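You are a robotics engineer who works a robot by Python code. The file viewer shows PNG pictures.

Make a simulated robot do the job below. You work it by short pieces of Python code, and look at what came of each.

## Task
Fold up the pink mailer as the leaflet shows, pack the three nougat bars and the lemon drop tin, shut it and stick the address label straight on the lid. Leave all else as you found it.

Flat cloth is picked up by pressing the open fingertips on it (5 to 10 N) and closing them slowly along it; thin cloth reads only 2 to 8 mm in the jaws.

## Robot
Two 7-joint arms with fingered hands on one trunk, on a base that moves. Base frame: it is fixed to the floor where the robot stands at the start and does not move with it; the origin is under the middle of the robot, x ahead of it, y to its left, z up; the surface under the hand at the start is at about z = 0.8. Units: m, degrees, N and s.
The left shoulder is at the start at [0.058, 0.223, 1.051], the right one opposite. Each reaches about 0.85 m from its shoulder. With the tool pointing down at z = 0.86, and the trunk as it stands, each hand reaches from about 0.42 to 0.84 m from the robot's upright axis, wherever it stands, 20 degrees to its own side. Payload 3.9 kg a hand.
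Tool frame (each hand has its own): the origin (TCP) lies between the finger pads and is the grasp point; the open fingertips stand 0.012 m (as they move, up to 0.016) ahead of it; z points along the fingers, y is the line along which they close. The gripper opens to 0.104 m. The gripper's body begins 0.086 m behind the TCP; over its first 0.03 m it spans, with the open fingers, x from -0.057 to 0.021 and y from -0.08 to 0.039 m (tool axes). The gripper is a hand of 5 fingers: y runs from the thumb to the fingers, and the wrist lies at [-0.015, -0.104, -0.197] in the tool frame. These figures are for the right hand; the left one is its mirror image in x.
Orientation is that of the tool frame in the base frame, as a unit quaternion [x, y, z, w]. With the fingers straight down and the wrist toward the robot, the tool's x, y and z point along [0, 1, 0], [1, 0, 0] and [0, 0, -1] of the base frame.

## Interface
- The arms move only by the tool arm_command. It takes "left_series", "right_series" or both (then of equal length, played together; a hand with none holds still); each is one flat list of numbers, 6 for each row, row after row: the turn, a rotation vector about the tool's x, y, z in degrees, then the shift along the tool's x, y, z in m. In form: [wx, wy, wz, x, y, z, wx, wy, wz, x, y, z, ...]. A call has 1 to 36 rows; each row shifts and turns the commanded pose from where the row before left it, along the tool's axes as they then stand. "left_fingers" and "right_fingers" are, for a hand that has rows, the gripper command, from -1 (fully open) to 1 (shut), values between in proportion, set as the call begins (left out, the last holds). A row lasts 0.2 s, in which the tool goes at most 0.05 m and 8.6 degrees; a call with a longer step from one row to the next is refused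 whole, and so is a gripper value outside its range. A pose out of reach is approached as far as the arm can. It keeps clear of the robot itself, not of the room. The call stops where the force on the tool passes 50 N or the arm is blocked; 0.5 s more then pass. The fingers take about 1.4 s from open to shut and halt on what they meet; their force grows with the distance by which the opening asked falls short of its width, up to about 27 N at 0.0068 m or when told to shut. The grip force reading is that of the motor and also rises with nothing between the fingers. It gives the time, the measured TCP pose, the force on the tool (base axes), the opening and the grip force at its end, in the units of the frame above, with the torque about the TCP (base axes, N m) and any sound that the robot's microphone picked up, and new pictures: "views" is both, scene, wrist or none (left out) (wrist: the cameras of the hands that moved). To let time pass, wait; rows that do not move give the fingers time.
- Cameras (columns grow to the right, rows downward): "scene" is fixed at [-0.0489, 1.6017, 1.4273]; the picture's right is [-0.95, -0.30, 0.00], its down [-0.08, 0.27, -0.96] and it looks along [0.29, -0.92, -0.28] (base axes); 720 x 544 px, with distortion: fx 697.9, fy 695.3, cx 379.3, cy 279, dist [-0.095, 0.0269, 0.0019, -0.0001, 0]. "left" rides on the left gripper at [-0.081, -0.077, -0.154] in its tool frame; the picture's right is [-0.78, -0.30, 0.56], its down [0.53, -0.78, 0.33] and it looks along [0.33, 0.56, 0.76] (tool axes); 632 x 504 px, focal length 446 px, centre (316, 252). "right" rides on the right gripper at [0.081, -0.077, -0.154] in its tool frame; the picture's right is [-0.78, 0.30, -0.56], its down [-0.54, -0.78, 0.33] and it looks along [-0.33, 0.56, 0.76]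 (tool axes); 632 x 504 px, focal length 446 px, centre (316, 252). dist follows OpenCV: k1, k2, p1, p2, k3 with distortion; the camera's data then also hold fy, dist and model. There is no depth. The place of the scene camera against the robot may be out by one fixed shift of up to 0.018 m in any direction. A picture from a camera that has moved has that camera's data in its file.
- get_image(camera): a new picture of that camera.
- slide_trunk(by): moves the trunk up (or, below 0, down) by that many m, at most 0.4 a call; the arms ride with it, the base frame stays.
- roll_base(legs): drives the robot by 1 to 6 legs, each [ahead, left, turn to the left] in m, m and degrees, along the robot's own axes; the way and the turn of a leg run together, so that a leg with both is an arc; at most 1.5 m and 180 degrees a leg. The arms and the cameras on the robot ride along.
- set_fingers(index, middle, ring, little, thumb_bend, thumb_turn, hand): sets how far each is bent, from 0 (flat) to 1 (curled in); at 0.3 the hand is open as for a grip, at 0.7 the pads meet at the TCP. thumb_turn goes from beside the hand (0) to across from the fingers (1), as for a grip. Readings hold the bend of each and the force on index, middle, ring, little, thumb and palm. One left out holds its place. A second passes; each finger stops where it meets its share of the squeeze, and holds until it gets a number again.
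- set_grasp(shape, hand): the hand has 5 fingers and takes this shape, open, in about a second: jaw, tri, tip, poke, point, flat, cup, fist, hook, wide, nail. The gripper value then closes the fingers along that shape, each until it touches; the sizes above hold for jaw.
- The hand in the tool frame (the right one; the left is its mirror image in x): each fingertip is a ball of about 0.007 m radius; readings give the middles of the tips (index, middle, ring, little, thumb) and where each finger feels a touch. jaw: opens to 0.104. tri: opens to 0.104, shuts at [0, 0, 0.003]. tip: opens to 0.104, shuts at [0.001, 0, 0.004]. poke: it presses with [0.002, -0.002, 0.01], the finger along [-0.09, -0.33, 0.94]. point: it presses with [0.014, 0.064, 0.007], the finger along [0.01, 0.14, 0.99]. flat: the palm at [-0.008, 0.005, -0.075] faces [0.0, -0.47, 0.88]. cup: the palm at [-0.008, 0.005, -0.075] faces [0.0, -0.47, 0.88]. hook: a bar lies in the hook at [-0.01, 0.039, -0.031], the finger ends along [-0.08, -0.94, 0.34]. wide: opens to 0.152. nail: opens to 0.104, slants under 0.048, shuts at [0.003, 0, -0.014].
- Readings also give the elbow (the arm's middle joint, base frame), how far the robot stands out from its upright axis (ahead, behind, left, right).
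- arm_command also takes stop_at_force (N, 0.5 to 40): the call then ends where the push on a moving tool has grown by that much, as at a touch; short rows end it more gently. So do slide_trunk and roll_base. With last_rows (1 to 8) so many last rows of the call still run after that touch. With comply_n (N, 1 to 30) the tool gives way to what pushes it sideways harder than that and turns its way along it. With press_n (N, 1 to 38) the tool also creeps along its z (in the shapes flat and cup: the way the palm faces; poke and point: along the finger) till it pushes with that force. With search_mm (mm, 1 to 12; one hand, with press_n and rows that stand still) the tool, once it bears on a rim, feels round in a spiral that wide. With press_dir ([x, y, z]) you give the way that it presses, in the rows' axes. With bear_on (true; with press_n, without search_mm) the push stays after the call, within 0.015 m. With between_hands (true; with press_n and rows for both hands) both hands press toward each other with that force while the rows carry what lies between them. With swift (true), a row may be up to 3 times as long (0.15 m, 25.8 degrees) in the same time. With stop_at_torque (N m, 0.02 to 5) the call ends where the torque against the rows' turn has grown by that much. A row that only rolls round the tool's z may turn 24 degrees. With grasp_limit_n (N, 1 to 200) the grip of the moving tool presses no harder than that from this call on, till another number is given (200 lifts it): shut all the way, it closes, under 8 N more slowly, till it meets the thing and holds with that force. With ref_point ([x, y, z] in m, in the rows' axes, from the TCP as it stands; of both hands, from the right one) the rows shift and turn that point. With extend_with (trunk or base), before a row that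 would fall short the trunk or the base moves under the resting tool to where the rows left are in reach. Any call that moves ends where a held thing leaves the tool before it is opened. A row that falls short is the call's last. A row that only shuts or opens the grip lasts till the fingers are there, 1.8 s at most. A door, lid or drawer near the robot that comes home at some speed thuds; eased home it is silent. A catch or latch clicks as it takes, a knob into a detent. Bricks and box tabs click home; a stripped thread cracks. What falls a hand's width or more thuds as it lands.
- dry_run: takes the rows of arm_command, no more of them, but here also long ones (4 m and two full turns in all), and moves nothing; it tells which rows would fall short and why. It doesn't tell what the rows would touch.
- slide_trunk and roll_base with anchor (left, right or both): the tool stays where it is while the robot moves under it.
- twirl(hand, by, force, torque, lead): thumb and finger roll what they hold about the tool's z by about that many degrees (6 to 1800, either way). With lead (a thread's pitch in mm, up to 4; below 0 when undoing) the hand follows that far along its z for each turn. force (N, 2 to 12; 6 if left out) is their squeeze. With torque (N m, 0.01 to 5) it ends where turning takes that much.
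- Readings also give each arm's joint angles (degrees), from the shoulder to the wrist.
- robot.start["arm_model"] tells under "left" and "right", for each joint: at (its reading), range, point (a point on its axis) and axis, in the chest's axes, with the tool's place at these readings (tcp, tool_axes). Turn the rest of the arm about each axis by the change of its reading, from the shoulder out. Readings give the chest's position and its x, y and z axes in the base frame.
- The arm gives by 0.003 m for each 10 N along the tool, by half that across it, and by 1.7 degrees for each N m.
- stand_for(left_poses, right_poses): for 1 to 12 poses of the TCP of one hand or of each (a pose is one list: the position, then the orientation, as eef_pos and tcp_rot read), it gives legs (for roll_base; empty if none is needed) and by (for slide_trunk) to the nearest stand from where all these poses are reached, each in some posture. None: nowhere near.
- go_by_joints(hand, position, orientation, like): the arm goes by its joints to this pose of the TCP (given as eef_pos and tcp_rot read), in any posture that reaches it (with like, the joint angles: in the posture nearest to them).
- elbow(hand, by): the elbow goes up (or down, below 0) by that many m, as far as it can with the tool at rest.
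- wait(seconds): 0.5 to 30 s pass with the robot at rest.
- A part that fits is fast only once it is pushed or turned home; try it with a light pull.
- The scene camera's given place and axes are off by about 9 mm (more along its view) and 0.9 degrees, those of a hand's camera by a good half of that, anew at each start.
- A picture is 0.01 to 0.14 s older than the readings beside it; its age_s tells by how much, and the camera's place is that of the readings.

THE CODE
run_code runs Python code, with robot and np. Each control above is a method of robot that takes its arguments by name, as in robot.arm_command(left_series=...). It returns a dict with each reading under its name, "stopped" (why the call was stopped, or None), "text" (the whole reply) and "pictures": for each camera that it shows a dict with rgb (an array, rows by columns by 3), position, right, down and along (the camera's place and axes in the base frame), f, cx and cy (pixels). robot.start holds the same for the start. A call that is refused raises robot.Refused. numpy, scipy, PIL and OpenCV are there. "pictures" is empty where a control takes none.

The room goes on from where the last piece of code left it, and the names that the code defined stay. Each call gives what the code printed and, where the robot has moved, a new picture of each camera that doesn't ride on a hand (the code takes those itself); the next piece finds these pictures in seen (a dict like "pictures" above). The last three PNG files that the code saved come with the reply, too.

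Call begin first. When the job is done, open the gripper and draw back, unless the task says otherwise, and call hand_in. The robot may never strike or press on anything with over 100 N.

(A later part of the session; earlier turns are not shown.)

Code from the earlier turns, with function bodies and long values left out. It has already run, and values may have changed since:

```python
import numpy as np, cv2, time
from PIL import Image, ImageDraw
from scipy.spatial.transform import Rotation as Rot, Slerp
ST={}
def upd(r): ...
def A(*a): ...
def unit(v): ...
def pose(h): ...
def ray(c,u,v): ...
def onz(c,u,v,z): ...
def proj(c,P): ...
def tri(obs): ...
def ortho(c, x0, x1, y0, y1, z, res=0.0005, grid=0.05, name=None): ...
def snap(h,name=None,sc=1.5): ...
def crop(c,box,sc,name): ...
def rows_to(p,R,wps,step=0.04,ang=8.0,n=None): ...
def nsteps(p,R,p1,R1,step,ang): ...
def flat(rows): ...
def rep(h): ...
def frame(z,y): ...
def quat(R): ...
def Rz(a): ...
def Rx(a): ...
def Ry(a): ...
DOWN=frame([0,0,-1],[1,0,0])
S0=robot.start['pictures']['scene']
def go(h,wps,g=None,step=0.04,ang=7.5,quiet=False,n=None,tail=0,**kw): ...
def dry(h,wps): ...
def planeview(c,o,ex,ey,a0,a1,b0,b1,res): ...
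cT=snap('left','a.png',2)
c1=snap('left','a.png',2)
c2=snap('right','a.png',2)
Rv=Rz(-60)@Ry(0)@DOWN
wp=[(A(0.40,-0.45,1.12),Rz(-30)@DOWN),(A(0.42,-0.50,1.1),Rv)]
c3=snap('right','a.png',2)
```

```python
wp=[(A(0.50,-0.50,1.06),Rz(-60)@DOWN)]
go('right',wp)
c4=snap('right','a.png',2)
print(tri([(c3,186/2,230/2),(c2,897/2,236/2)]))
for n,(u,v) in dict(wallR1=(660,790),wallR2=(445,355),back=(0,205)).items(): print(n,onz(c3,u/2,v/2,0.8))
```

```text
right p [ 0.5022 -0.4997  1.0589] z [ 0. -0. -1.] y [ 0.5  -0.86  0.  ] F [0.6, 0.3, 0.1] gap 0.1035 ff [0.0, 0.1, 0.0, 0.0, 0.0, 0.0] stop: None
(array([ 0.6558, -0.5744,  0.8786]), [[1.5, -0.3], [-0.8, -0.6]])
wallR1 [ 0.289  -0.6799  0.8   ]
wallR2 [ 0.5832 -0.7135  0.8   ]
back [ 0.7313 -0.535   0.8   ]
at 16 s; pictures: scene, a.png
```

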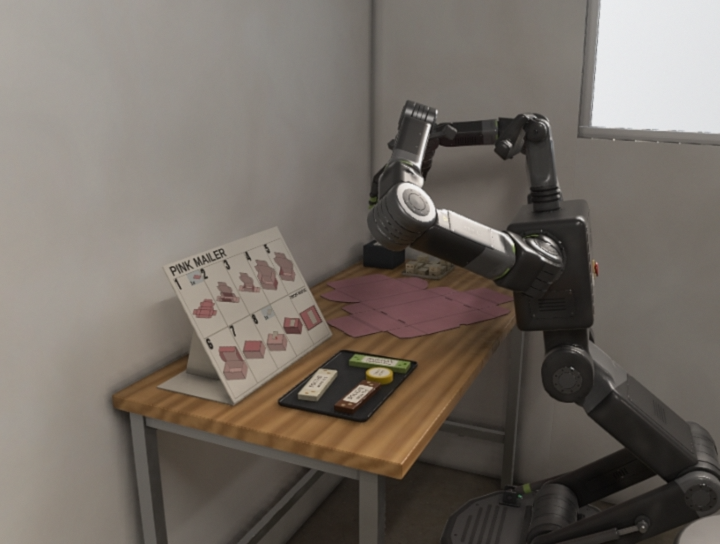

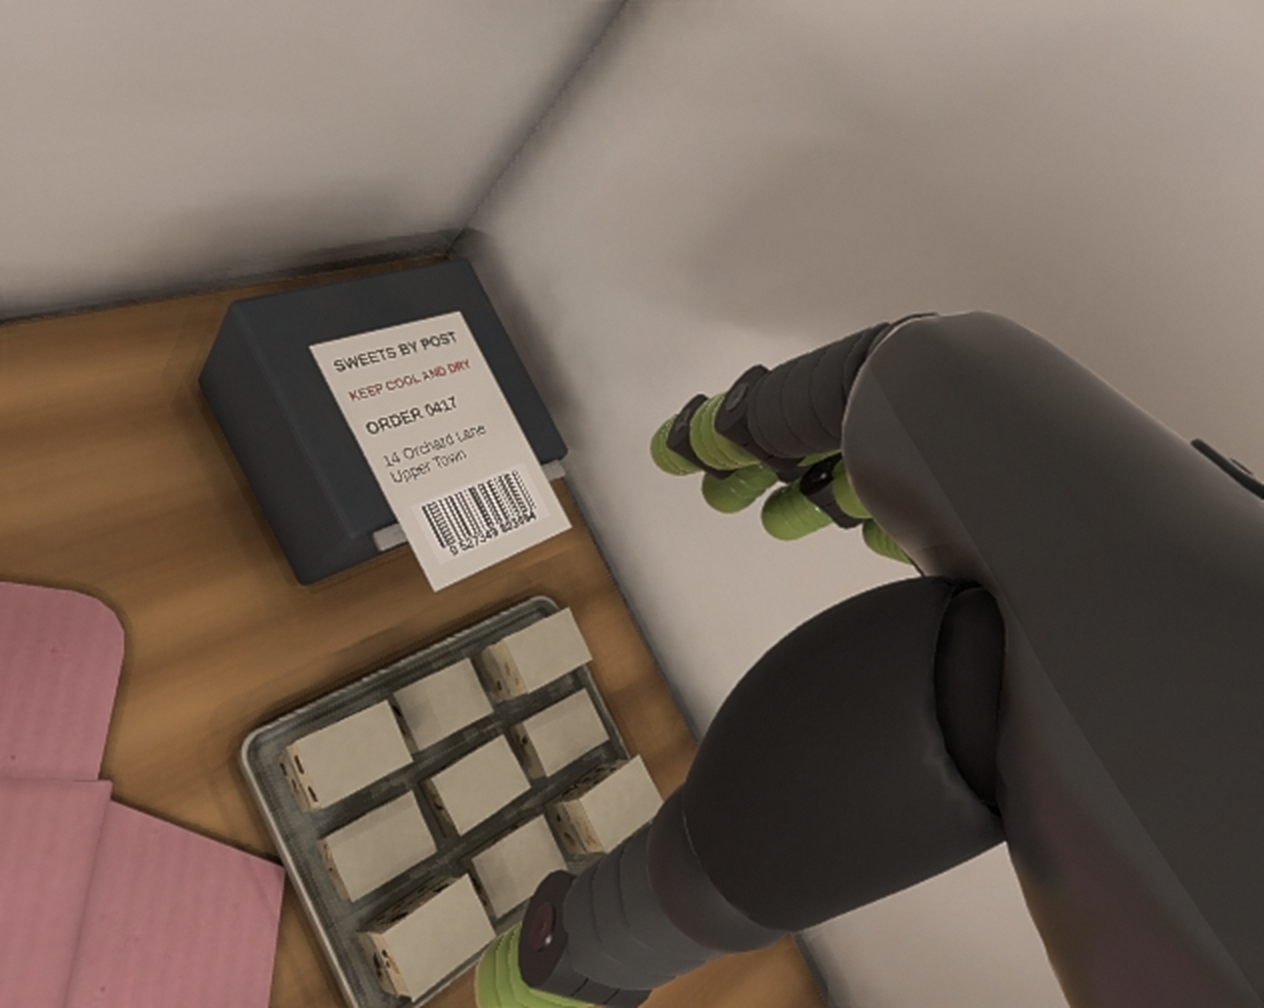

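```python
def T2(a,b,ca=None,cb=None): 
    P,e=tri([(ca,a[0]/2,a[1]/2),(cb,b[0]/2,b[1]/2)]); return P,e
for n,a,b in [('lab BL',(186,230),(310,346)),('lab BR',(339,211),(460,311)),('lab FL',(299,455),(435,590)),('lab FR',(442,410),(571,526)),
              ('bar L',(245,415),(377,550)),('disp FL bottom',(190,462),(303,585)),('disp BL top',(110,187),(233,302)),('cube',(262,559),(388,699)),('cube2',(447,492),(568,608)),('cube3',(513,628),(640,756)),('dust tip',(162,713),(284,870)),('corner',(365,150),(450,250))]:
    print(n,*T2(a,b,c3,c4))
# blank key points
def o2(u,v,x1,y1,res=0.0005): return A(x1-v*res,y1-u*res)
BL=o2(640,583,0.8,0.2); FL=o2(449,830,0.8,0.2); BR=o2(625,683,0.7,0.0)
print(BL,FL,BR,np.linalg.norm(BL-FL),np.linalg.norm(BL-BR),np.degrees(np.arctan2(*(BL-FL)[::-1])),np.degrees(np.arctan2(*(BL-BR)[::-1]))-90)
def orthoB(c,o,th,a0,a1,b0,b1,z,res=0.0005,grid=0.05,name=None):
    # box frame: a ahead (towards lid), b left
    R=Rz(th); xs=np.arange(a1,a0,-res); ys=np.arange(b1,b0,-res)
    X,Y=np.meshgrid(xs,ys,indexing='ij'); P=np.stack([X,Y,np.zeros_like(X)],-1)@R.T+A(o[0],o[1],z)
    uv=proj(c,P).astype(np.float32)
    im=cv2.remap(c['rgb'],uv[...,0],uv[...,1],cv2.INTER_CUBIC)
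    I=Image.fromarray(im); d=ImageDraw.Draw(I)
    if grid:
        for x in np.arange(np.ceil(a0/grid)*grid,a1,grid):
            r=(a1-x)/res; d.text((2,r-10),'%.2f'%x,fill=(0,255,255))
            for y in np.arange(np.ceil(b0/grid)*grid,b1,grid):
                q=(b1-y)/res; d.line([q-4,r,q+4,r],fill=(0,255,255)); d.line([q,r-4,q,r+4],fill=(0,255,255))
        for y in np.arange(np.ceil(b0/grid)*grid,b1,grid): d.text(((b1-y)/res+2,2),'%.2f'%y,fill=(0,255,255))
    if name: I.save(name)
    return I
O=(FL+BR)/2; print(O)
orthoB(c1,O,-37.8,-0.2,0.4,-0.05,0.35,0.802,res=0.0004,name='a.png')
orthoB(c2,O,-37.8,-0.2,0.4,-0.35,0.05,0.802,res=0.0004,name='b.png')
```

```text
lab BL [ 0.6561 -0.5731  0.8778] [[-0.2, 0.2], [0.2, -0.2]]
lab BR [ 0.6499 -0.6505  0.8764] [[0.0, -0.0], [-0.0, 0.1]]
lab FL [ 0.5422 -0.5631  0.8768] [[0.1, -0.1], [-0.1, 0.2]]
lab FR [ 0.5356 -0.6409  0.875 ] [[-0.1, 0.1], [0.1, -0.0]]
bar L [ 0.5683 -0.5522  0.8745] [[-0.2, 0.2], [0.2, -0.2]]
disp FL bottom [ 0.5768 -0.5447  0.8067] [[-0.1, 0.1], [0.1, -0.1]]
disp BL top [ 0.6833 -0.5541  0.8772] [[0.1, -0.0], [-0.1, 0.1]]
cube [ 0.5136 -0.5384  0.8373] [[-0.3, 0.2], [0.3, -0.2]]
cube2 [ 0.5018 -0.6389  0.8401] [[-0.3, 0.3], [0.3, -0.3]]
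cube3 [ 0.422  -0.6286  0.8413] [[-0.4, 0.4], [0.4, -0.4]]
dust tip [ 0.4765 -0.4774  0.8016] [[-0.1, 0.1], [0.1, -0.1]]
corner [ 0.7028 -0.7107  0.8317] [[-4.7, 4.3], [5.0, -4.4]]
[ 0.5085 -0.12  ] [ 0.385  -0.0245] [ 0.3585 -0.3125] 0.1561169433469667 0.24404149237373557 -37.71404087351978 -37.92646232503865
[ 0.3717 -0.1685]
at 16 s; pictures: a.png, b.png
```

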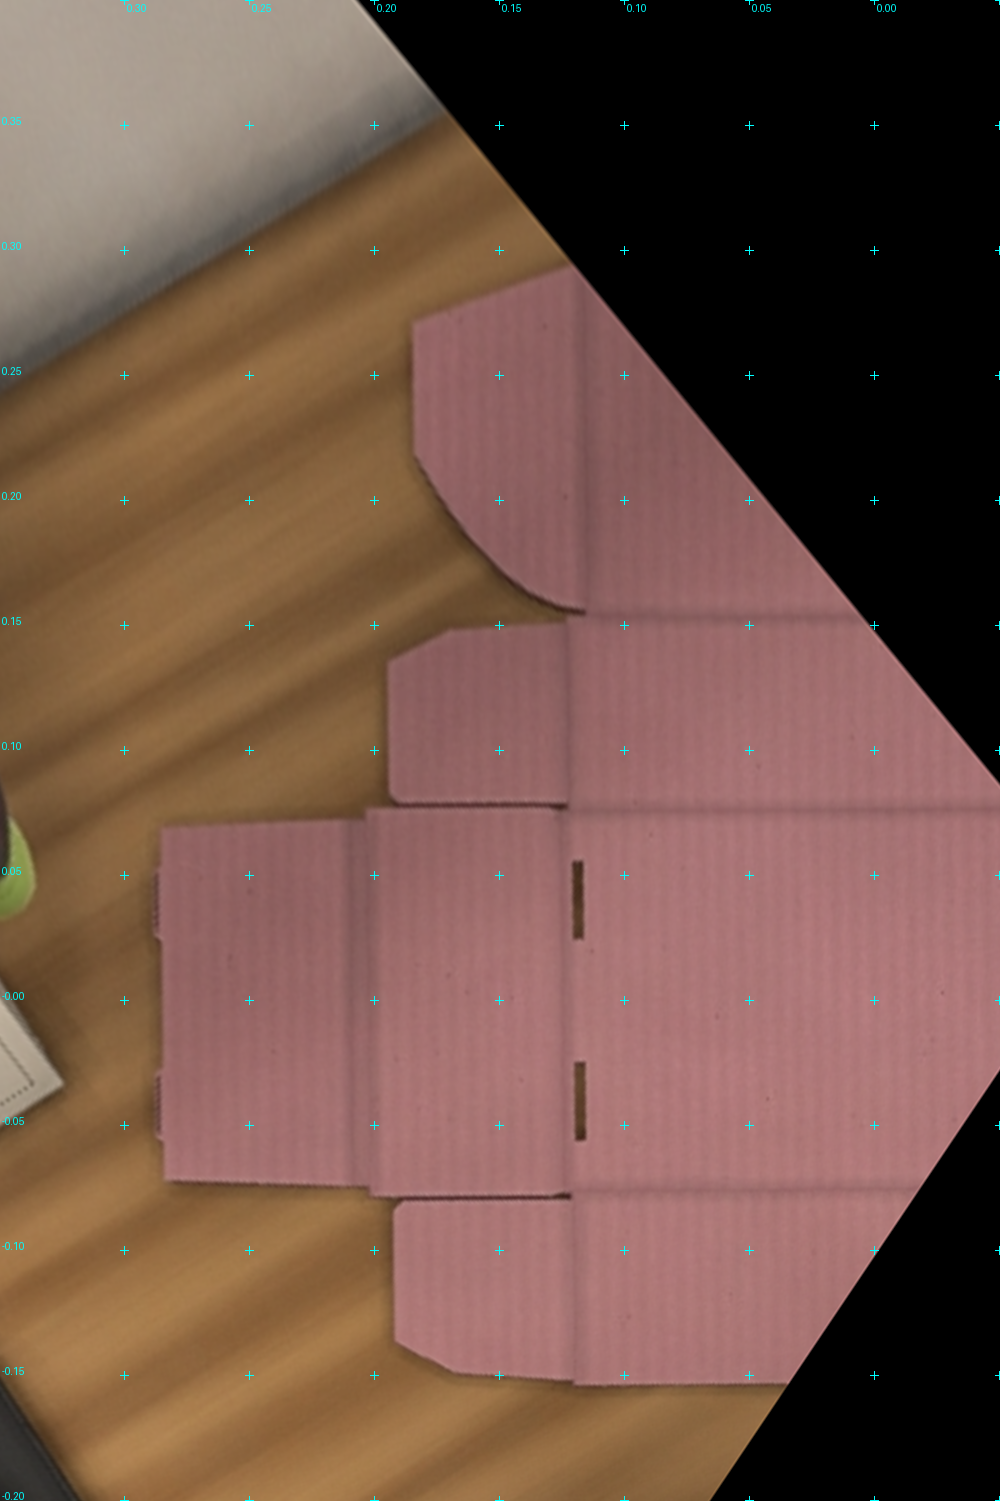

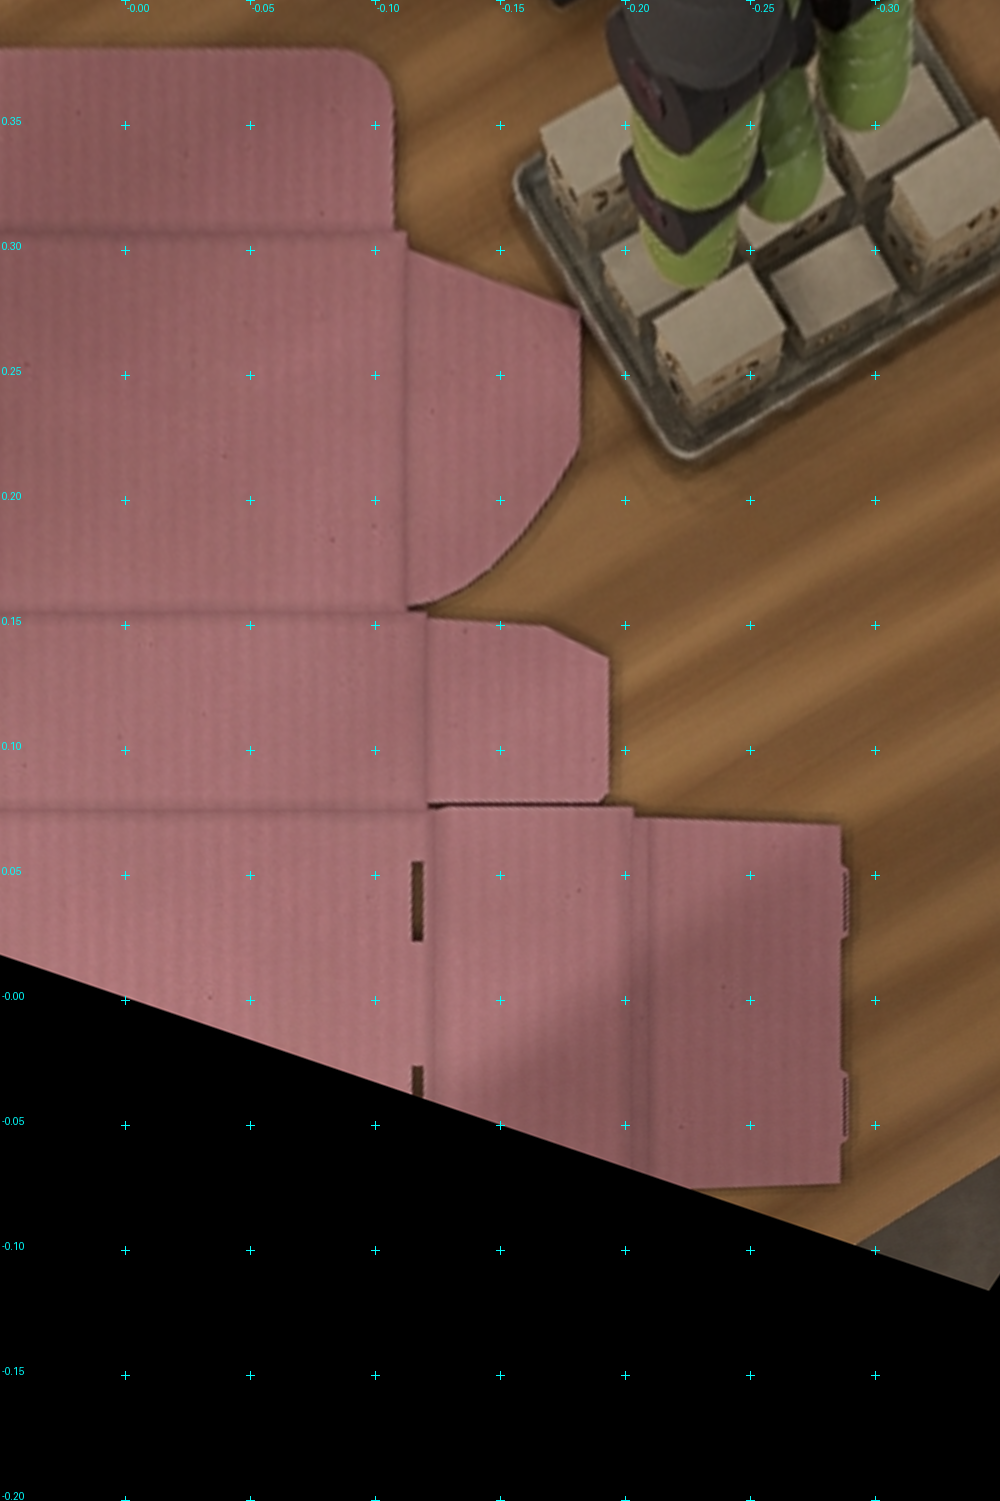

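```python
E=[onz(c2,0,873/2,0.8),onz(c2,228/2,1000/2,0.8),onz(cT,1018/2,1008/2,0.8),onz(cT,1264/2,886/2,0.8)]
E=np.array(E);print(E)
k=np.polyfit(E[:,1],E[:,0],1);print(k,np.degrees(np.arctan(k[0])))
TH=-np.degrees(np.arctan(k[0])); RW=Rz(TH); OW=A(k[1],0,0)
def toW(p): return RW.T@(np.array(p,float)-OW)
def toB(p): return RW@np.array(p,float)+OW
for n,p in dict(O=A(*O,0.8),wall1=A(0.289,-0.68,.8),wall2=A(0.583,-0.7135,.8),back=A(0.7313,-0.535,.8),back2=A(.785,.05,.8),panFL=A(.402,-.475,.8),panBL=A(.54,-.49,.8),trayBR=A(.49,.2,.8),trayFL=A(.32,.516,.8),leafR=A(.545,.108,.8),robot=A(0,0,0),labFL=A(0.5422,-0.5631,0.8768),labFR=A(0.5356,-0.6409,0.875),labBL=A( 0.6561,-0.5731,0.8778)).items(): print(n,toW(p))
print(onz(S0,700,530,0.0),onz(S0,700,530,0.3),onz(S0,700,530,0.45))
crop(S0,(420,340,720,544),4,'a.png')
```

```text
[[ 0.1143 -0.3399  0.8   ]
 [ 0.0996 -0.4566  0.8   ]
 [ 0.2038  0.4895  0.8   ]
 [ 0.1928  0.3714  0.8   ]]
[0.1102 0.1509] 6.289310524968
O [ 0.238  -0.1433  0.8   ]
wall1 [ 0.2118 -0.6608  0.8   ]
wall2 [ 0.5077 -0.6619  0.8   ]
back [ 0.6356 -0.4682  0.8   ]
back2 [0.6249 0.1192 0.8   ]
panFL [ 0.3017 -0.4446  0.8   ]
panBL [ 0.4405 -0.4444  0.8   ]
trayBR [0.3152 0.2359 0.8   ]
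trayFL [0.1116 0.5314 0.8   ]
leafR [0.3799 0.1505 0.8   ]
robot [-0.1499 -0.0165  0.    ]
labFL [ 0.4507 -0.5168  0.8768]
labFR [ 0.4526 -0.5949  0.875 ]
labBL [ 0.565  -0.5143  0.8778]
[-0.4795 -0.556   0.    ] [-0.389  -0.1025  0.3   ] [-0.3438  0.1243  0.45  ]
at 16 s; pictures: a.png
```

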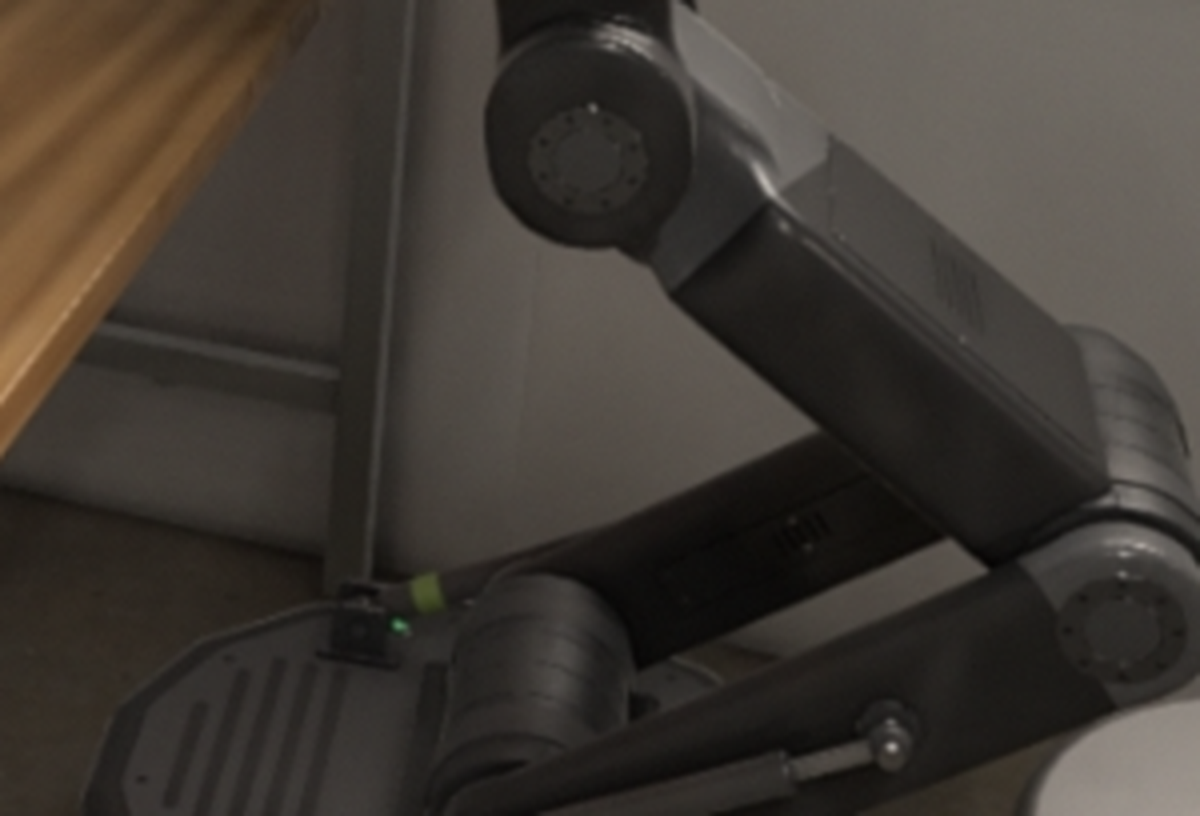

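```python
def camW(c):
    c=dict(c); c['position']=toW(c['position'])
    for k in('right','down','along'): c[k]=RW.T@np.array(c[k])
    return c
RAW={}
def upd(r):
    for k,v in r.items():
        if k in('pictures',): continue
        RAW[k]=v
        if k.endswith('_eef_pos') or k.endswith('_elbow') or k=='chest position': v=toW(v)
        elif k.endswith('_tcp_rot'): v=quat(RW.T@Rot.from_quat(v).as_matrix())
        elif k.endswith('_ft_force') or k.endswith('_moment'): v=(RW.T@np.array(v)).round(2)
        elif k=='robot x, y, heading': q=toW([v[0],v[1],0]); v=A(q[0],q[1],v[2]-TH)
        ST[k]=v
    return r
def snap(h,name=None,sc=1.5):
    c=camW(robot.get_image(camera=h)['pictures'][h])
    if name:
        I=Image.fromarray(c['rgb']); I.resize((int(I.width*sc),int(I.height*sc)),Image.LANCZOS).save(name)
    return c
def rep(h):
    p,R=pose(h)
    print(h,'p',p,'z',R[:,2].round(2),'y',R[:,1].round(2),'F',ST[h+'_ft_force'],'gap',ST[h+'_finger_gap'],'ff',ST[h+'_finger forces'],'elb',ST[h+'_elbow'].round(2),'stop:',ST['stopped'])
    for ln in ST['text'].split('\n'):
        if any(w in ln.lower() for w in('sound','click','thud','crack','short','heard')): print('   >>',ln)
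for nm in ('c1','c2','c3','c4','cT','S0','R0','L0'): globals()[nm+'w']=camW(globals()[nm])
r=upd(robot.wait(seconds=0.5)); print(r['text'])
wp=[(A(0.2,0.45,1.15),Rz(30)@DOWN),(A(-0.05,0.62,1.15),Rz(90)@DOWN),(A(-0.2,0.62,1.15),Rz(140)@Ry(-10)@DOWN)]
print(dry('left',wp))
```

```text
time: 16.2
left_eef_pos: [0.3623, 0.1212, 1.1214]
left_tcp_rot: [0.895, 0.438, -0.041, -0.078]
left_ft_force: [0.3, 0.6, 0.3]
left_mean force: [0.4, 0.15, -0.3]
left_moment: [-0.01, -0.02, 0.03]
left_finger_gap: 0.1035
left_gripper_force: 0.0
left_shape: jaw
left_bend: [0.3, 0.3, 0.3, 0.3, 0.3, 0.97]
left_finger forces: [0.0, 0.0, 0.1, 0.0, 0.0, 0.0]
left_fingertips: [[-0.0059, 0.0586, 0.0027], [0.0109, 0.0583, 0.0047], [0.0288, 0.0603, -0.0006], [0.0428, 0.0566, -0.0191], [-0.0005, -0.0588, 0.0015]]
left_joint angles: [128.3, 42.9, -65.9, 111.7, 111.2, -98.7, 40.4]
left_elbow: [0.2775, 0.4354, 1.1769]
right_eef_pos: [0.5027, -0.4997, 1.0586]
right_tcp_rot: [0.966, 0.26, 0.0, 0.002]
right_ft_force: [0.7, 0.0, 0.1]
right_mean force: [0.36, 0.01, 0.15]
right_moment: [0.03, -0.04, -0.02]
right_finger_gap: 0.1035
right_gripper_force: 0.2
right_shape: jaw
right_bend: [0.3, 0.3, 0.3, 0.3, 0.3, 0.97]
right_finger forces: [0.0, 0.1, 0.1, 0.0, 0.0, 0.1]
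right_fingertips: [[0.0062, 0.0582, 0.0031], [-0.0115, 0.0584, 0.0039], [-0.0288, 0.0591, 0.0005], [-0.043, 0.0578, -0.019], [0.0, -0.0586, 0.0024]]
right_joint angles: [-4.9, 134.2, 13.9, 90.9, 96.2, -74.2, 77.0]
right_elbow: [0.136, -0.4529, 1.2712]
trunk travel left (down, up): [-0.175, 0.216]
robot x, y, heading: [0.0031, -0.0011, -0.1]
stands out: [0.547, 0.424, 0.505, 0.581]
chest position: [0.0201, -0.0015, 1.0574]
chest axes: [[0.9857, 0.0002, -0.1684], [0.0, 1.0, 0.0008], [0.1684, -0.0008, 0.9857]]
left hand would fall short: row 2, 3 (row 2: joint 1, 6 at its end (1 is at the shoulder); short by 0.255 m and 51.0 degrees; another posture of the arm reaches the last pose; with extend_with the robot looks for a place from which the rows are in reach)
left fingertips at the last pose, as now bent (base frame): [[-0.018, 0.684, 1.155], [-0.031, 0.673, 1.154], [-0.044, 0.662, 1.158], [-0.05, 0.647, 1.176], [0.057, 0.596, 1.136]]
at 16 s; pictures: scene
```

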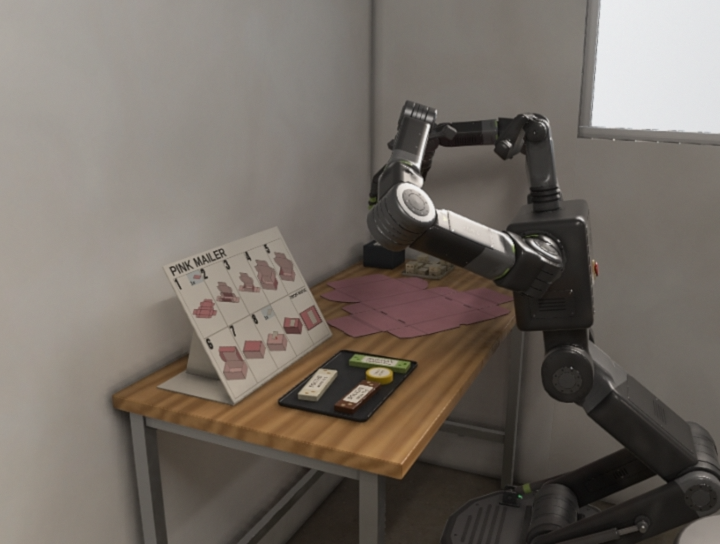

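```python
from scipy.optimize import least_squares
AM=robot.start['arm_model']
def chest():
    return np.array(ST['chest position']), RW.T@np.array(RAW['chest axes']).T
def fk(h,q,ch=None,allp=False):
    m=AM[h]; R=np.eye(3); t=np.zeros(3); pts=[]
    for i in range(7):
        p=np.array(m['point'][i]); a=unit(m['axis'][i])
        pts.append(R@p+t)
        Ri=Rot.from_rotvec(a*np.radians(q[i]-m['at'][i])).as_matrix()
        t=t+R@(p-Ri@p); R=R@Ri
    P=R@np.array(m['tcp'])+t; Rt=R@np.array(m['tool_axes']).T
    cp,cR=ch if ch is not None else chest()
    if allp: return cR@P+cp,cR@Rt,np.array(pts)@cR.T+cp
    return cR@P+cp,cR@Rt
for h in('left','right'):
    P,R,pts=fk(h,ST[h+'_joint angles'],allp=True); print(P,pose(h)[0],np.degrees(Rot.from_matrix(R.T@pose(h)[1]).magnitude()),pts[3],ST[h+'_elbow'])
    print((pts-P)@R)
def ik(h,p,R,q0=None,ch=None,w=0.0005):
    rg=np.array(AM[h]['range']); q0=np.array(ST[h+'_joint angles'] if q0 is None else q0,float); q0=np.clip(q0,rg[:,0]+1.1,rg[:,1]-1.1)
    def f(q):
        P,Rr=fk(h,q,ch); return np.r_[(P-p)*10,Rot.from_matrix(R.T@Rr).as_rotvec()*2,(q-q0)*w*0.1]
    s=least_squares(f,q0,bounds=(rg[:,0]+1,rg[:,1]-1),max_nfev=60)
    P,Rr,pts=fk(h,s.x,ch,True)
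    return s.x,np.linalg.norm(P-p),np.degrees(Rot.from_matrix(R.T@Rr).magnitude()),pts
def iks(h,p,R,ch=None,n=20,seed=0):
    rg=np.array(AM[h]['range']); rs=np.random.RandomState(seed); out=[]
    for i in range(n):
        q,e,a,pts=ik(h,p,R,rs.uniform(rg[:,0],rg[:,1]),ch)
        if e<0.003 and a<1: out.append((min((q-rg[:,0]).min(),(rg[:,1]-q).min()),q,pts[3]))
    out.sort(key=lambda t:-t[0]); return out
def gj(h,p,R,like=None):
    kw={} if like is None else dict(like=[float(x) for x in like])
    r=upd(robot.go_by_joints(hand=h,position=[float(x) for x in toB(p)],orientation=quat(RW@R),**kw)); rep(h); return r
for m,q,e in iks('left',A(-0.1,0.7,1.1),Rz(110)@Ry(-10)@DOWN)[:6]: print(round(m),q.round(),e)
```

```text
[0.1948 0.1443 1.1239] [0.1969 0.1436 1.1214] 0.19737381382272307 [0.0762 0.4441 1.1794] [0.0782 0.4467 1.1769]
[[-0.1593 -0.2421  0.1175]
 [-0.1043 -0.284   0.1245]
 [-0.013  -0.2812  0.0884]
 [ 0.1937 -0.2633 -0.0112]
 [ 0.1467 -0.2093 -0.0792]
 [ 0.0149 -0.1044 -0.1972]
 [ 0.0149 -0.0713 -0.1533]]
[ 0.402  -0.4569  1.0619] [ 0.4045 -0.4581  1.0586] 0.11874029076776907 [ 0.0336 -0.4531  1.2714] [ 0.0349 -0.4518  1.2712]
[[-0.2097 -0.5205  0.0078]
 [-0.2446 -0.4604  0.0081]
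 [-0.2652 -0.3905 -0.0578]
 [-0.2946 -0.2205 -0.2102]
 [-0.2078 -0.1736 -0.2152]
 [-0.015  -0.1044 -0.1972]
 [-0.015  -0.0713 -0.1533]]
41 [116.  24.  53. 103. -88. -74. -32.] [0.1418 0.3911 1.1436]
23 [127.  17.  60. 103.  82.  60. 149.] [0.1368 0.3542 1.2028]
23 [106.  31.  48. 103. 100.  86. 149.] [0.1297 0.4237 1.095 ]
18 [ 97.  38.  44. 103. -72. -97. -28.] [0.1064 0.4522 1.0553]
17 [ 96.  39.  44. 103. -71. -98. -28.] [0.1029 0.4555 1.051 ]
11 [  73.  131.  -41.  103.   66. -104.   73.] [-0.3191  0.4484  1.1557]
at 16 s; pictures: none, as the robot has not moved
```

```python
go('left',[(A(0.2,0.45,1.15),Rz(10)@DOWN)])
gj('left',A(-0.1,0.7,1.1),Rz(110)@Ry(-10)@DOWN,like=[116,24,53,103,-88,-74,-32])
cb=snap('left','a.png',2)
```

```text
left p [0.1969 0.4488 1.1521] z [ 0.01 -0.   -1.  ] y [0.99 0.17 0.01] F [-0.34  0.36  0.4 ] gap 0.1035 ff [0.0, 0.0, 0.1, 0.0, 0.0, 0.0] elb [-0.07  0.53  1.11] stop: None
left p [-0.1001  0.7007  1.0997] z [-0.06  0.16 -0.98] y [-0.34  0.92  0.17] F [-0.33  0.27  0.3 ] gap 0.1036 ff [0.1, 0.0, 0.0, 0.0, 0.0, 0.0] elb [0.14 0.39 1.14] stop: None
at 25 s; pictures: scene, a.png
```

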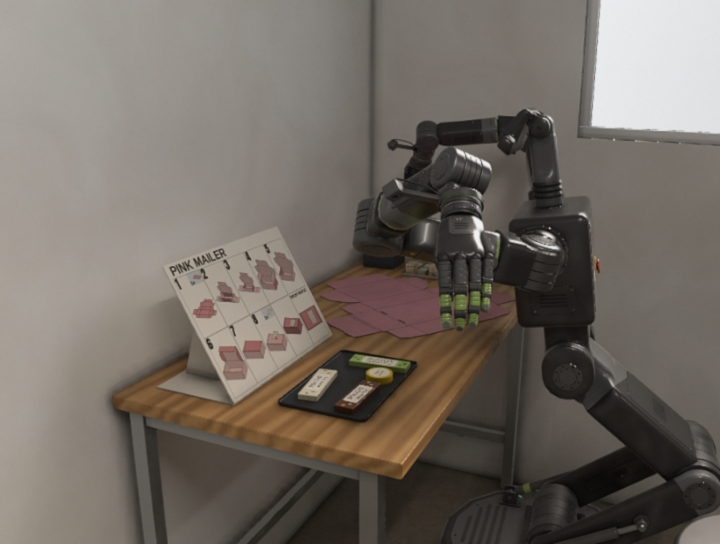

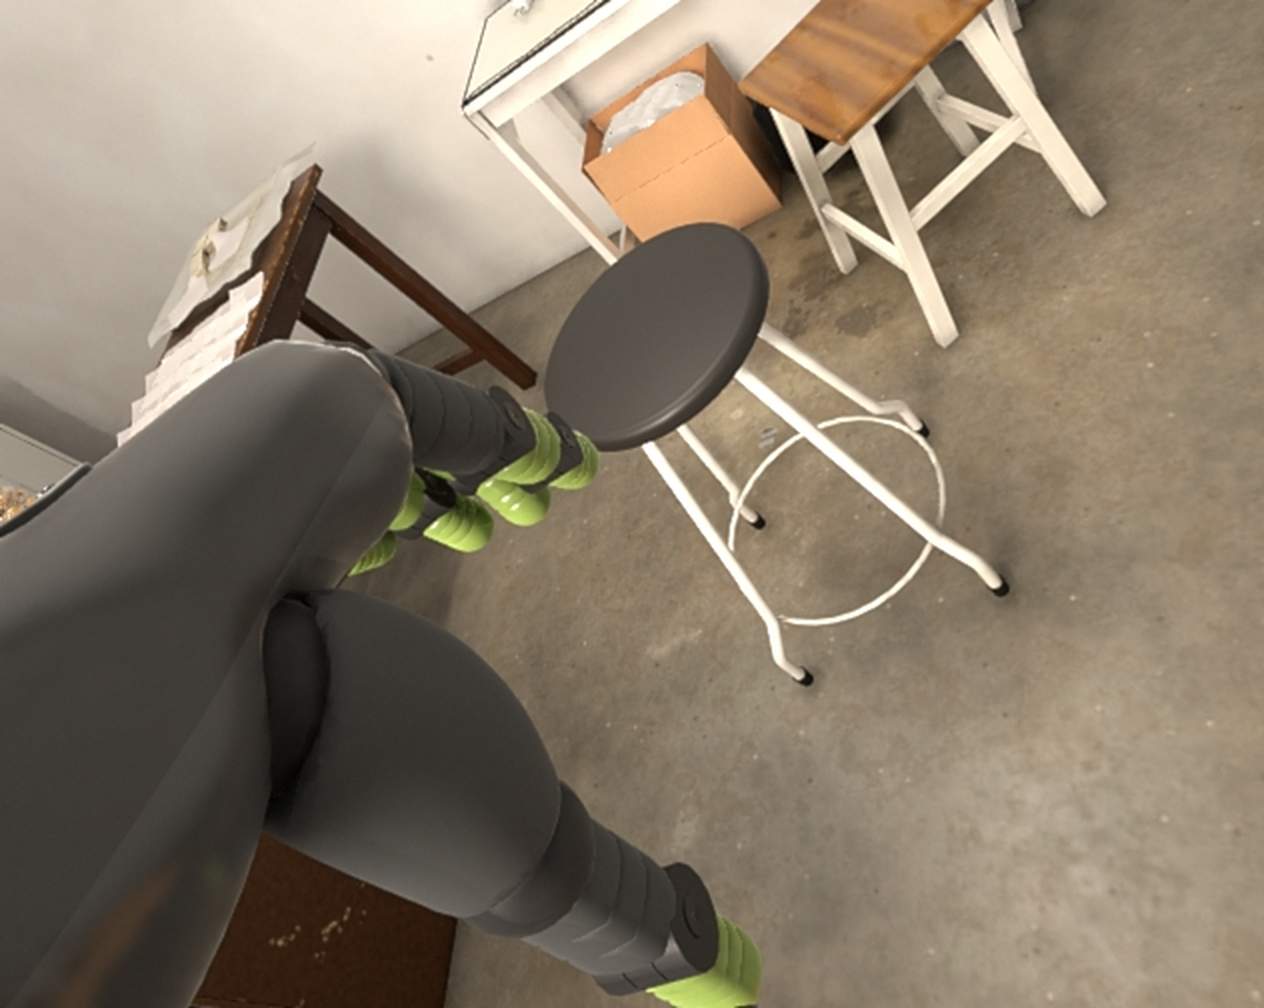

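```python
for u,v in [(805,680),(1000,590),(922,432),(757,522),(945,345),(1092,215),(1264,1000),(1264,500)]: print(onz(cb,u/2,v/2,0))
print(onz(cb,655/2,335/2,0.75))
wp=[(A(-0.15,0.68,1.15),Rz(160)@Ry(-10)@DOWN)]
print(dry('left',wp))
go('left',wp)
cb2=snap('left','a.png',2)
for u,v in [(1264,1000),(1264,500),(1264,0),(800,1000),(632,0)]: print(onz(cb2,u/2,v/2,0))
```

```text
[-0.6258  1.1597  0.    ]
[-0.3069  1.2481  0.    ]
[-0.3957  1.5681  0.    ]
[-0.7177  1.4819  0.    ]
[-0.3387  1.7376  0.    ]
[-0.0685  1.903   0.    ]
[-0.1057  0.7284  0.    ]
[0.0326 1.2995 0.    ]
[-0.3887  1.2031  0.75  ]
every row is in reach
left fingertips at the last pose, as now bent (base frame): [[0.027, 0.723, 1.157], [0.019, 0.708, 1.157], [0.011, 0.693, 1.161], [0.01, 0.677, 1.179], [0.128, 0.666, 1.138]]
left p [-0.1518  0.6804  1.1504] z [-0.17  0.07 -0.98] y [-0.93  0.33  0.18] F [ 0.42 -0.15  1.  ] gap 0.1036 ff [0.0, 0.1, 0.0, 0.0, 0.0, 0.1] elb [0.1  0.45 1.11] stop: None
[-0.1962  0.7011  0.    ]
[-0.5628  1.1961  0.    ]
[-1.1673  2.0123  0.    ]
[-0.5385  0.2568  0.    ]
[-3.483   1.8534  0.    ]
at 27 s; pictures: scene, a.png
```

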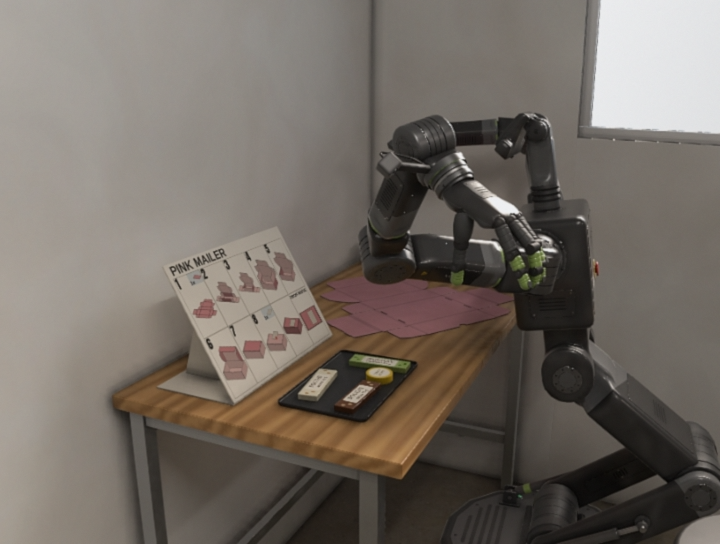

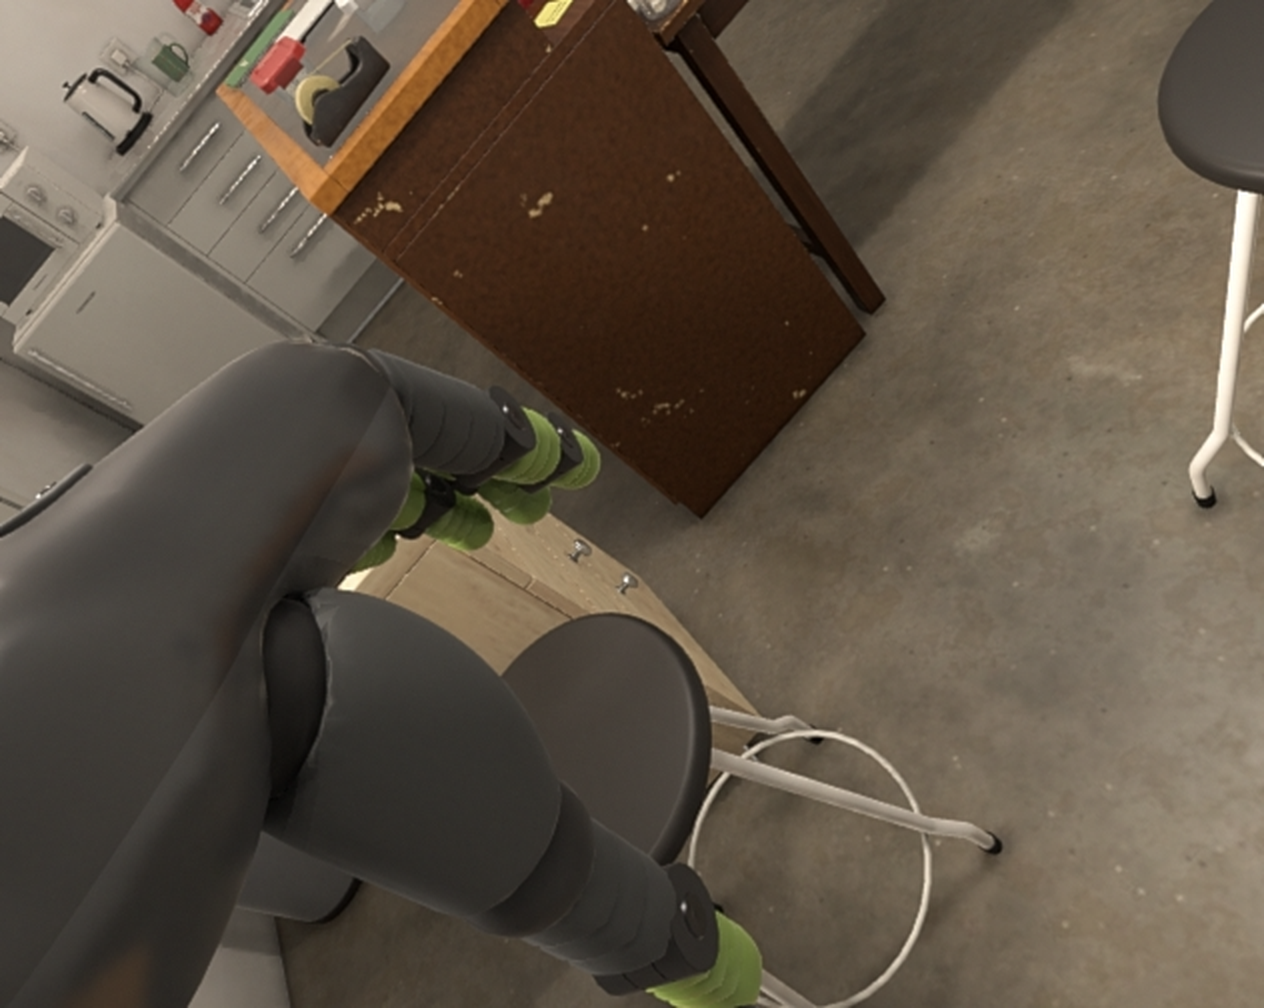

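```python
for u,v in [(995,848),(815,740),(718,910),(760,730),(340,910)]: print(onz(cb2,u/2,v/2,0))
print(ST['left_joint angles'])
wp=[(A(-0.2,0.62,1.2),Rz(200)@Ry(-10)@DOWN)]
print(dry('left',wp))
```

```text
[-0.4964  0.6061  0.    ]
[-0.8023  0.5185  0.    ]
[-0.7207  0.2239  0.    ]
[-0.8901  0.4588  0.    ]
[-1.3495 -0.5143  0.    ]
[109.9, 37.8, 39.1, 82.8, -114.3, -91.0, 19.3]
every row is in reach
left fingertips at the last pose, as now bent (base frame): [[-0.036, 0.63, 1.207], [-0.034, 0.613, 1.206], [-0.03, 0.597, 1.21], [-0.02, 0.584, 1.229], [0.077, 0.651, 1.188]]
at 27 s; pictures: scene
```

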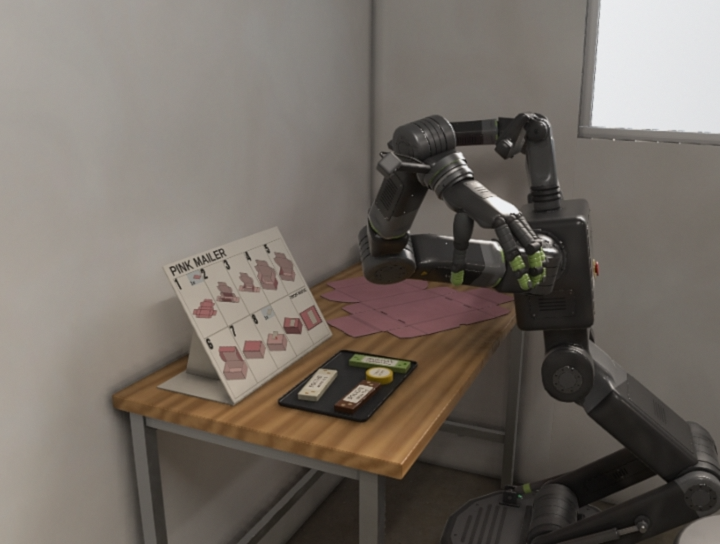

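```python
go('left',wp)
cb3=snap('left','a.png',2)
ortho(cb3,-1.5,0,-0.8,0.8,0.0,res=0.002,grid=0.2,name='b.png')
```

```text
left p [-0.1998  0.6208  1.1998] z [-0.16 -0.07 -0.99] y [-0.93 -0.33  0.17] F [ 1.    0.01 -0.1 ] gap 0.1036 ff [0.0, 0.1, 0.0, 0.0, 0.0, 0.1] elb [0.04 0.48 1.15] stop: None
at 29 s; pictures: scene, a.png, b.png
```

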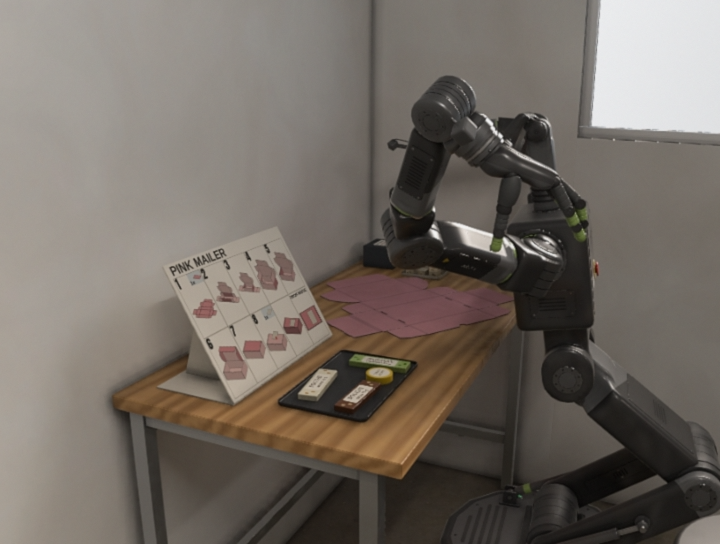

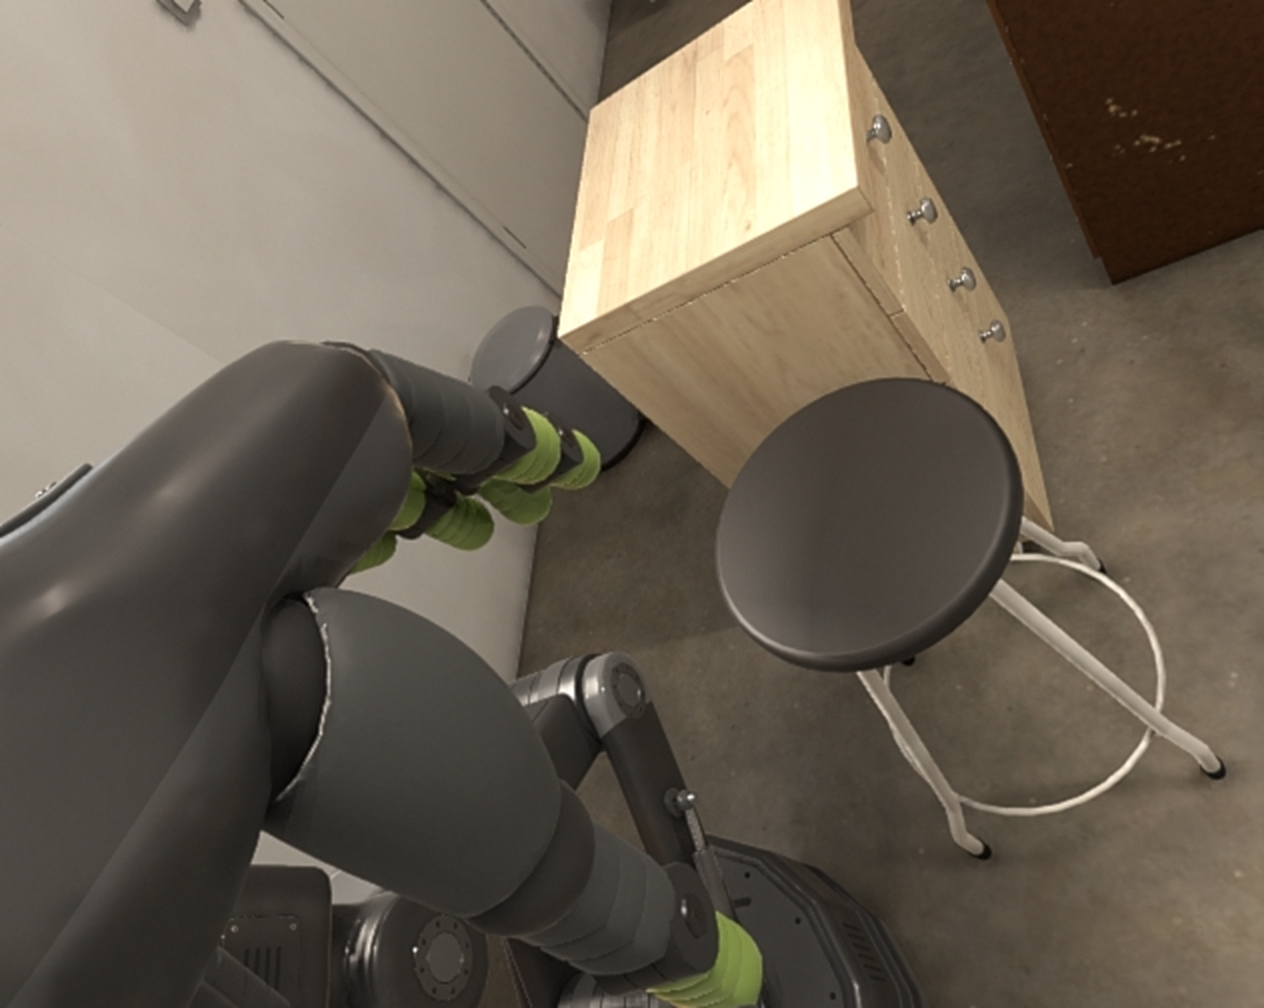

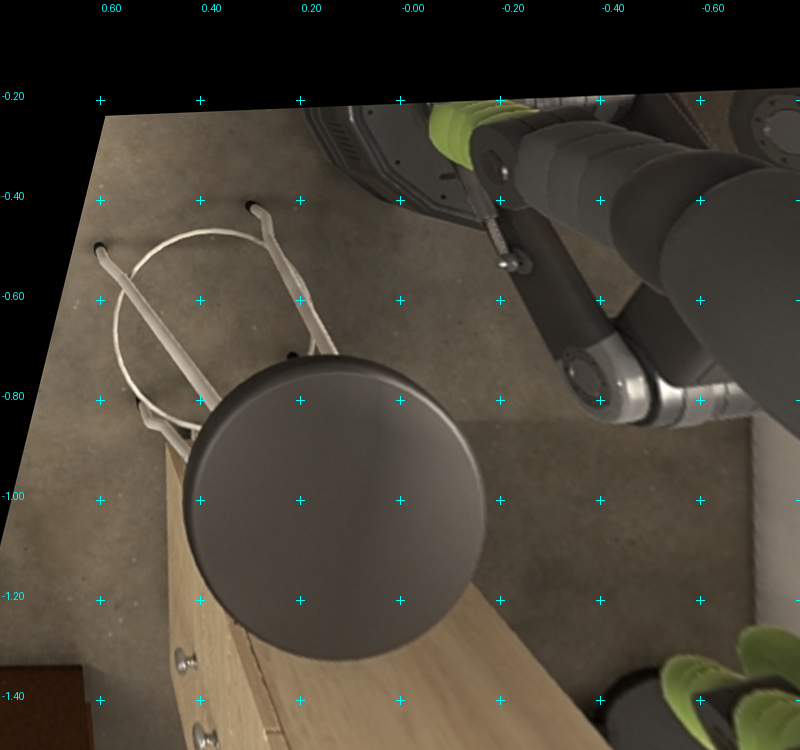

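```python
print(onz(cb3,558/2,336/2,0.7),onz(cb3,858/2,188/2,0.7),onz(cb3,1052/2,530/2,0))
go('left',[(A(-0.15,0.68,1.15),Rz(160)@Ry(-10)@DOWN),(A(-0.1,0.7,1.15),Rz(110)@Ry(-10)@DOWN)])
gj('left',A(0.25,0.3,1.15),Rz(-20)@Ry(-10)@DOWN,like=[80,60,-45,110,80,-75,30])
go('right',[(A(0.3,-0.3,1.1),Rz(10)@Ry(-10)@DOWN)])
r=upd(robot.slide_trunk(by=0.15)); print(r['text'])
```

```text
[-0.9704  0.0269  0.7   ] [-0.9694  0.4761  0.7   ] [-0.8848  0.468   0.    ]
left p [-0.0994  0.6989  1.1496] z [-0.06  0.16 -0.98] y [-0.33  0.93  0.17] F [-0.18  0.68 -0.2 ] gap 0.1036 ff [0.0, 0.1, 0.0, 0.1, 0.0, 0.0] elb [0.13 0.38 1.19] stop: None
Traceback (most recent call last):
  File "code20", line 4, in <module>
    gj('left',A(0.25,0.3,1.15),Rz(-20)@Ry(-10)@DOWN,like=[80,60,-45,110,80,-75,30])
    ~~^^^^^^^^^^^^^^^^^^^^^^^^^^^^^^^^^^^^^^^^^^^^^^^^^^^^^^^^^^^^^^^^^^^^^^^^^^^^^
  File "code15", line 35, in gj
    r=upd(robot.go_by_joints(hand=h,position=[float(x) for x in toB(p)],orientation=quat(RW@R),**kw)); rep(h); return r
          ~~~~~~~~~~~~~~~~~~^^^^^^^^^^^^^^^^^^^^^^^^^^^^^^^^^^^^^^^^^^^^^^^^^^^^^^^^^^^^^^^^^^^^^^^^
Refused: it found no way there; nothing moved
at 32 s; pictures: scene
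```

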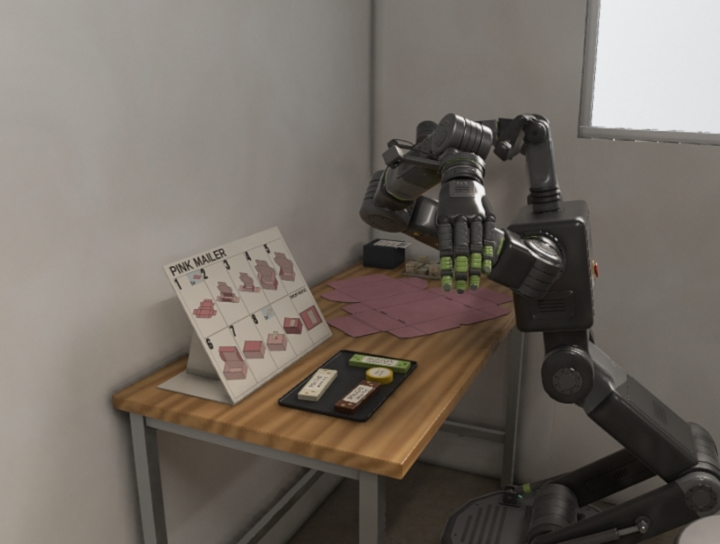

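```python
print(ST['left_joint angles'])
for m,q,e in iks('left',A(0.2,0.45,1.15),Rz(10)@DOWN)[:6]: print(round(m),q.round(),e)
try:
    gj('left',A(0.2,0.5,1.15),Rz(10)@DOWN,like=[100,85,-55,100,100,-100,0])
except robot.Refused as e: print(e)
print(ST['left_joint angles'])
```

```text
[126.1, 22.2, 49.2, 95.7, -97.6, -72.9, -28.5]
29 [ 24. 118.  19. 100. 113. -81.  22.] [-0.17    0.4949  1.2077]
24 [ 27. 123.  12. 100. 117. -76.  19.] [-0.1819  0.4798  1.2278]
23 [ 10. 109.  42. 100. 103. -92.  25.] [-0.1372  0.5187  1.1659]
17 [  15.  111.   35.  100.  -75.   89. -155.] [-0.1455  0.5143  1.1752]
14 [ -16.  104.   75.  100.   96. -101.   27.] [-0.1039  0.5296  1.1338]
13 [  25.  120.   16.  100.  -66.   79. -159.] [-0.175   0.4893  1.2155]
it found no way there; nothing moved
[126.1, 22.2, 49.2, 95.7, -97.6, -72.9, -28.5]
at 32 s; pictures: scene
```

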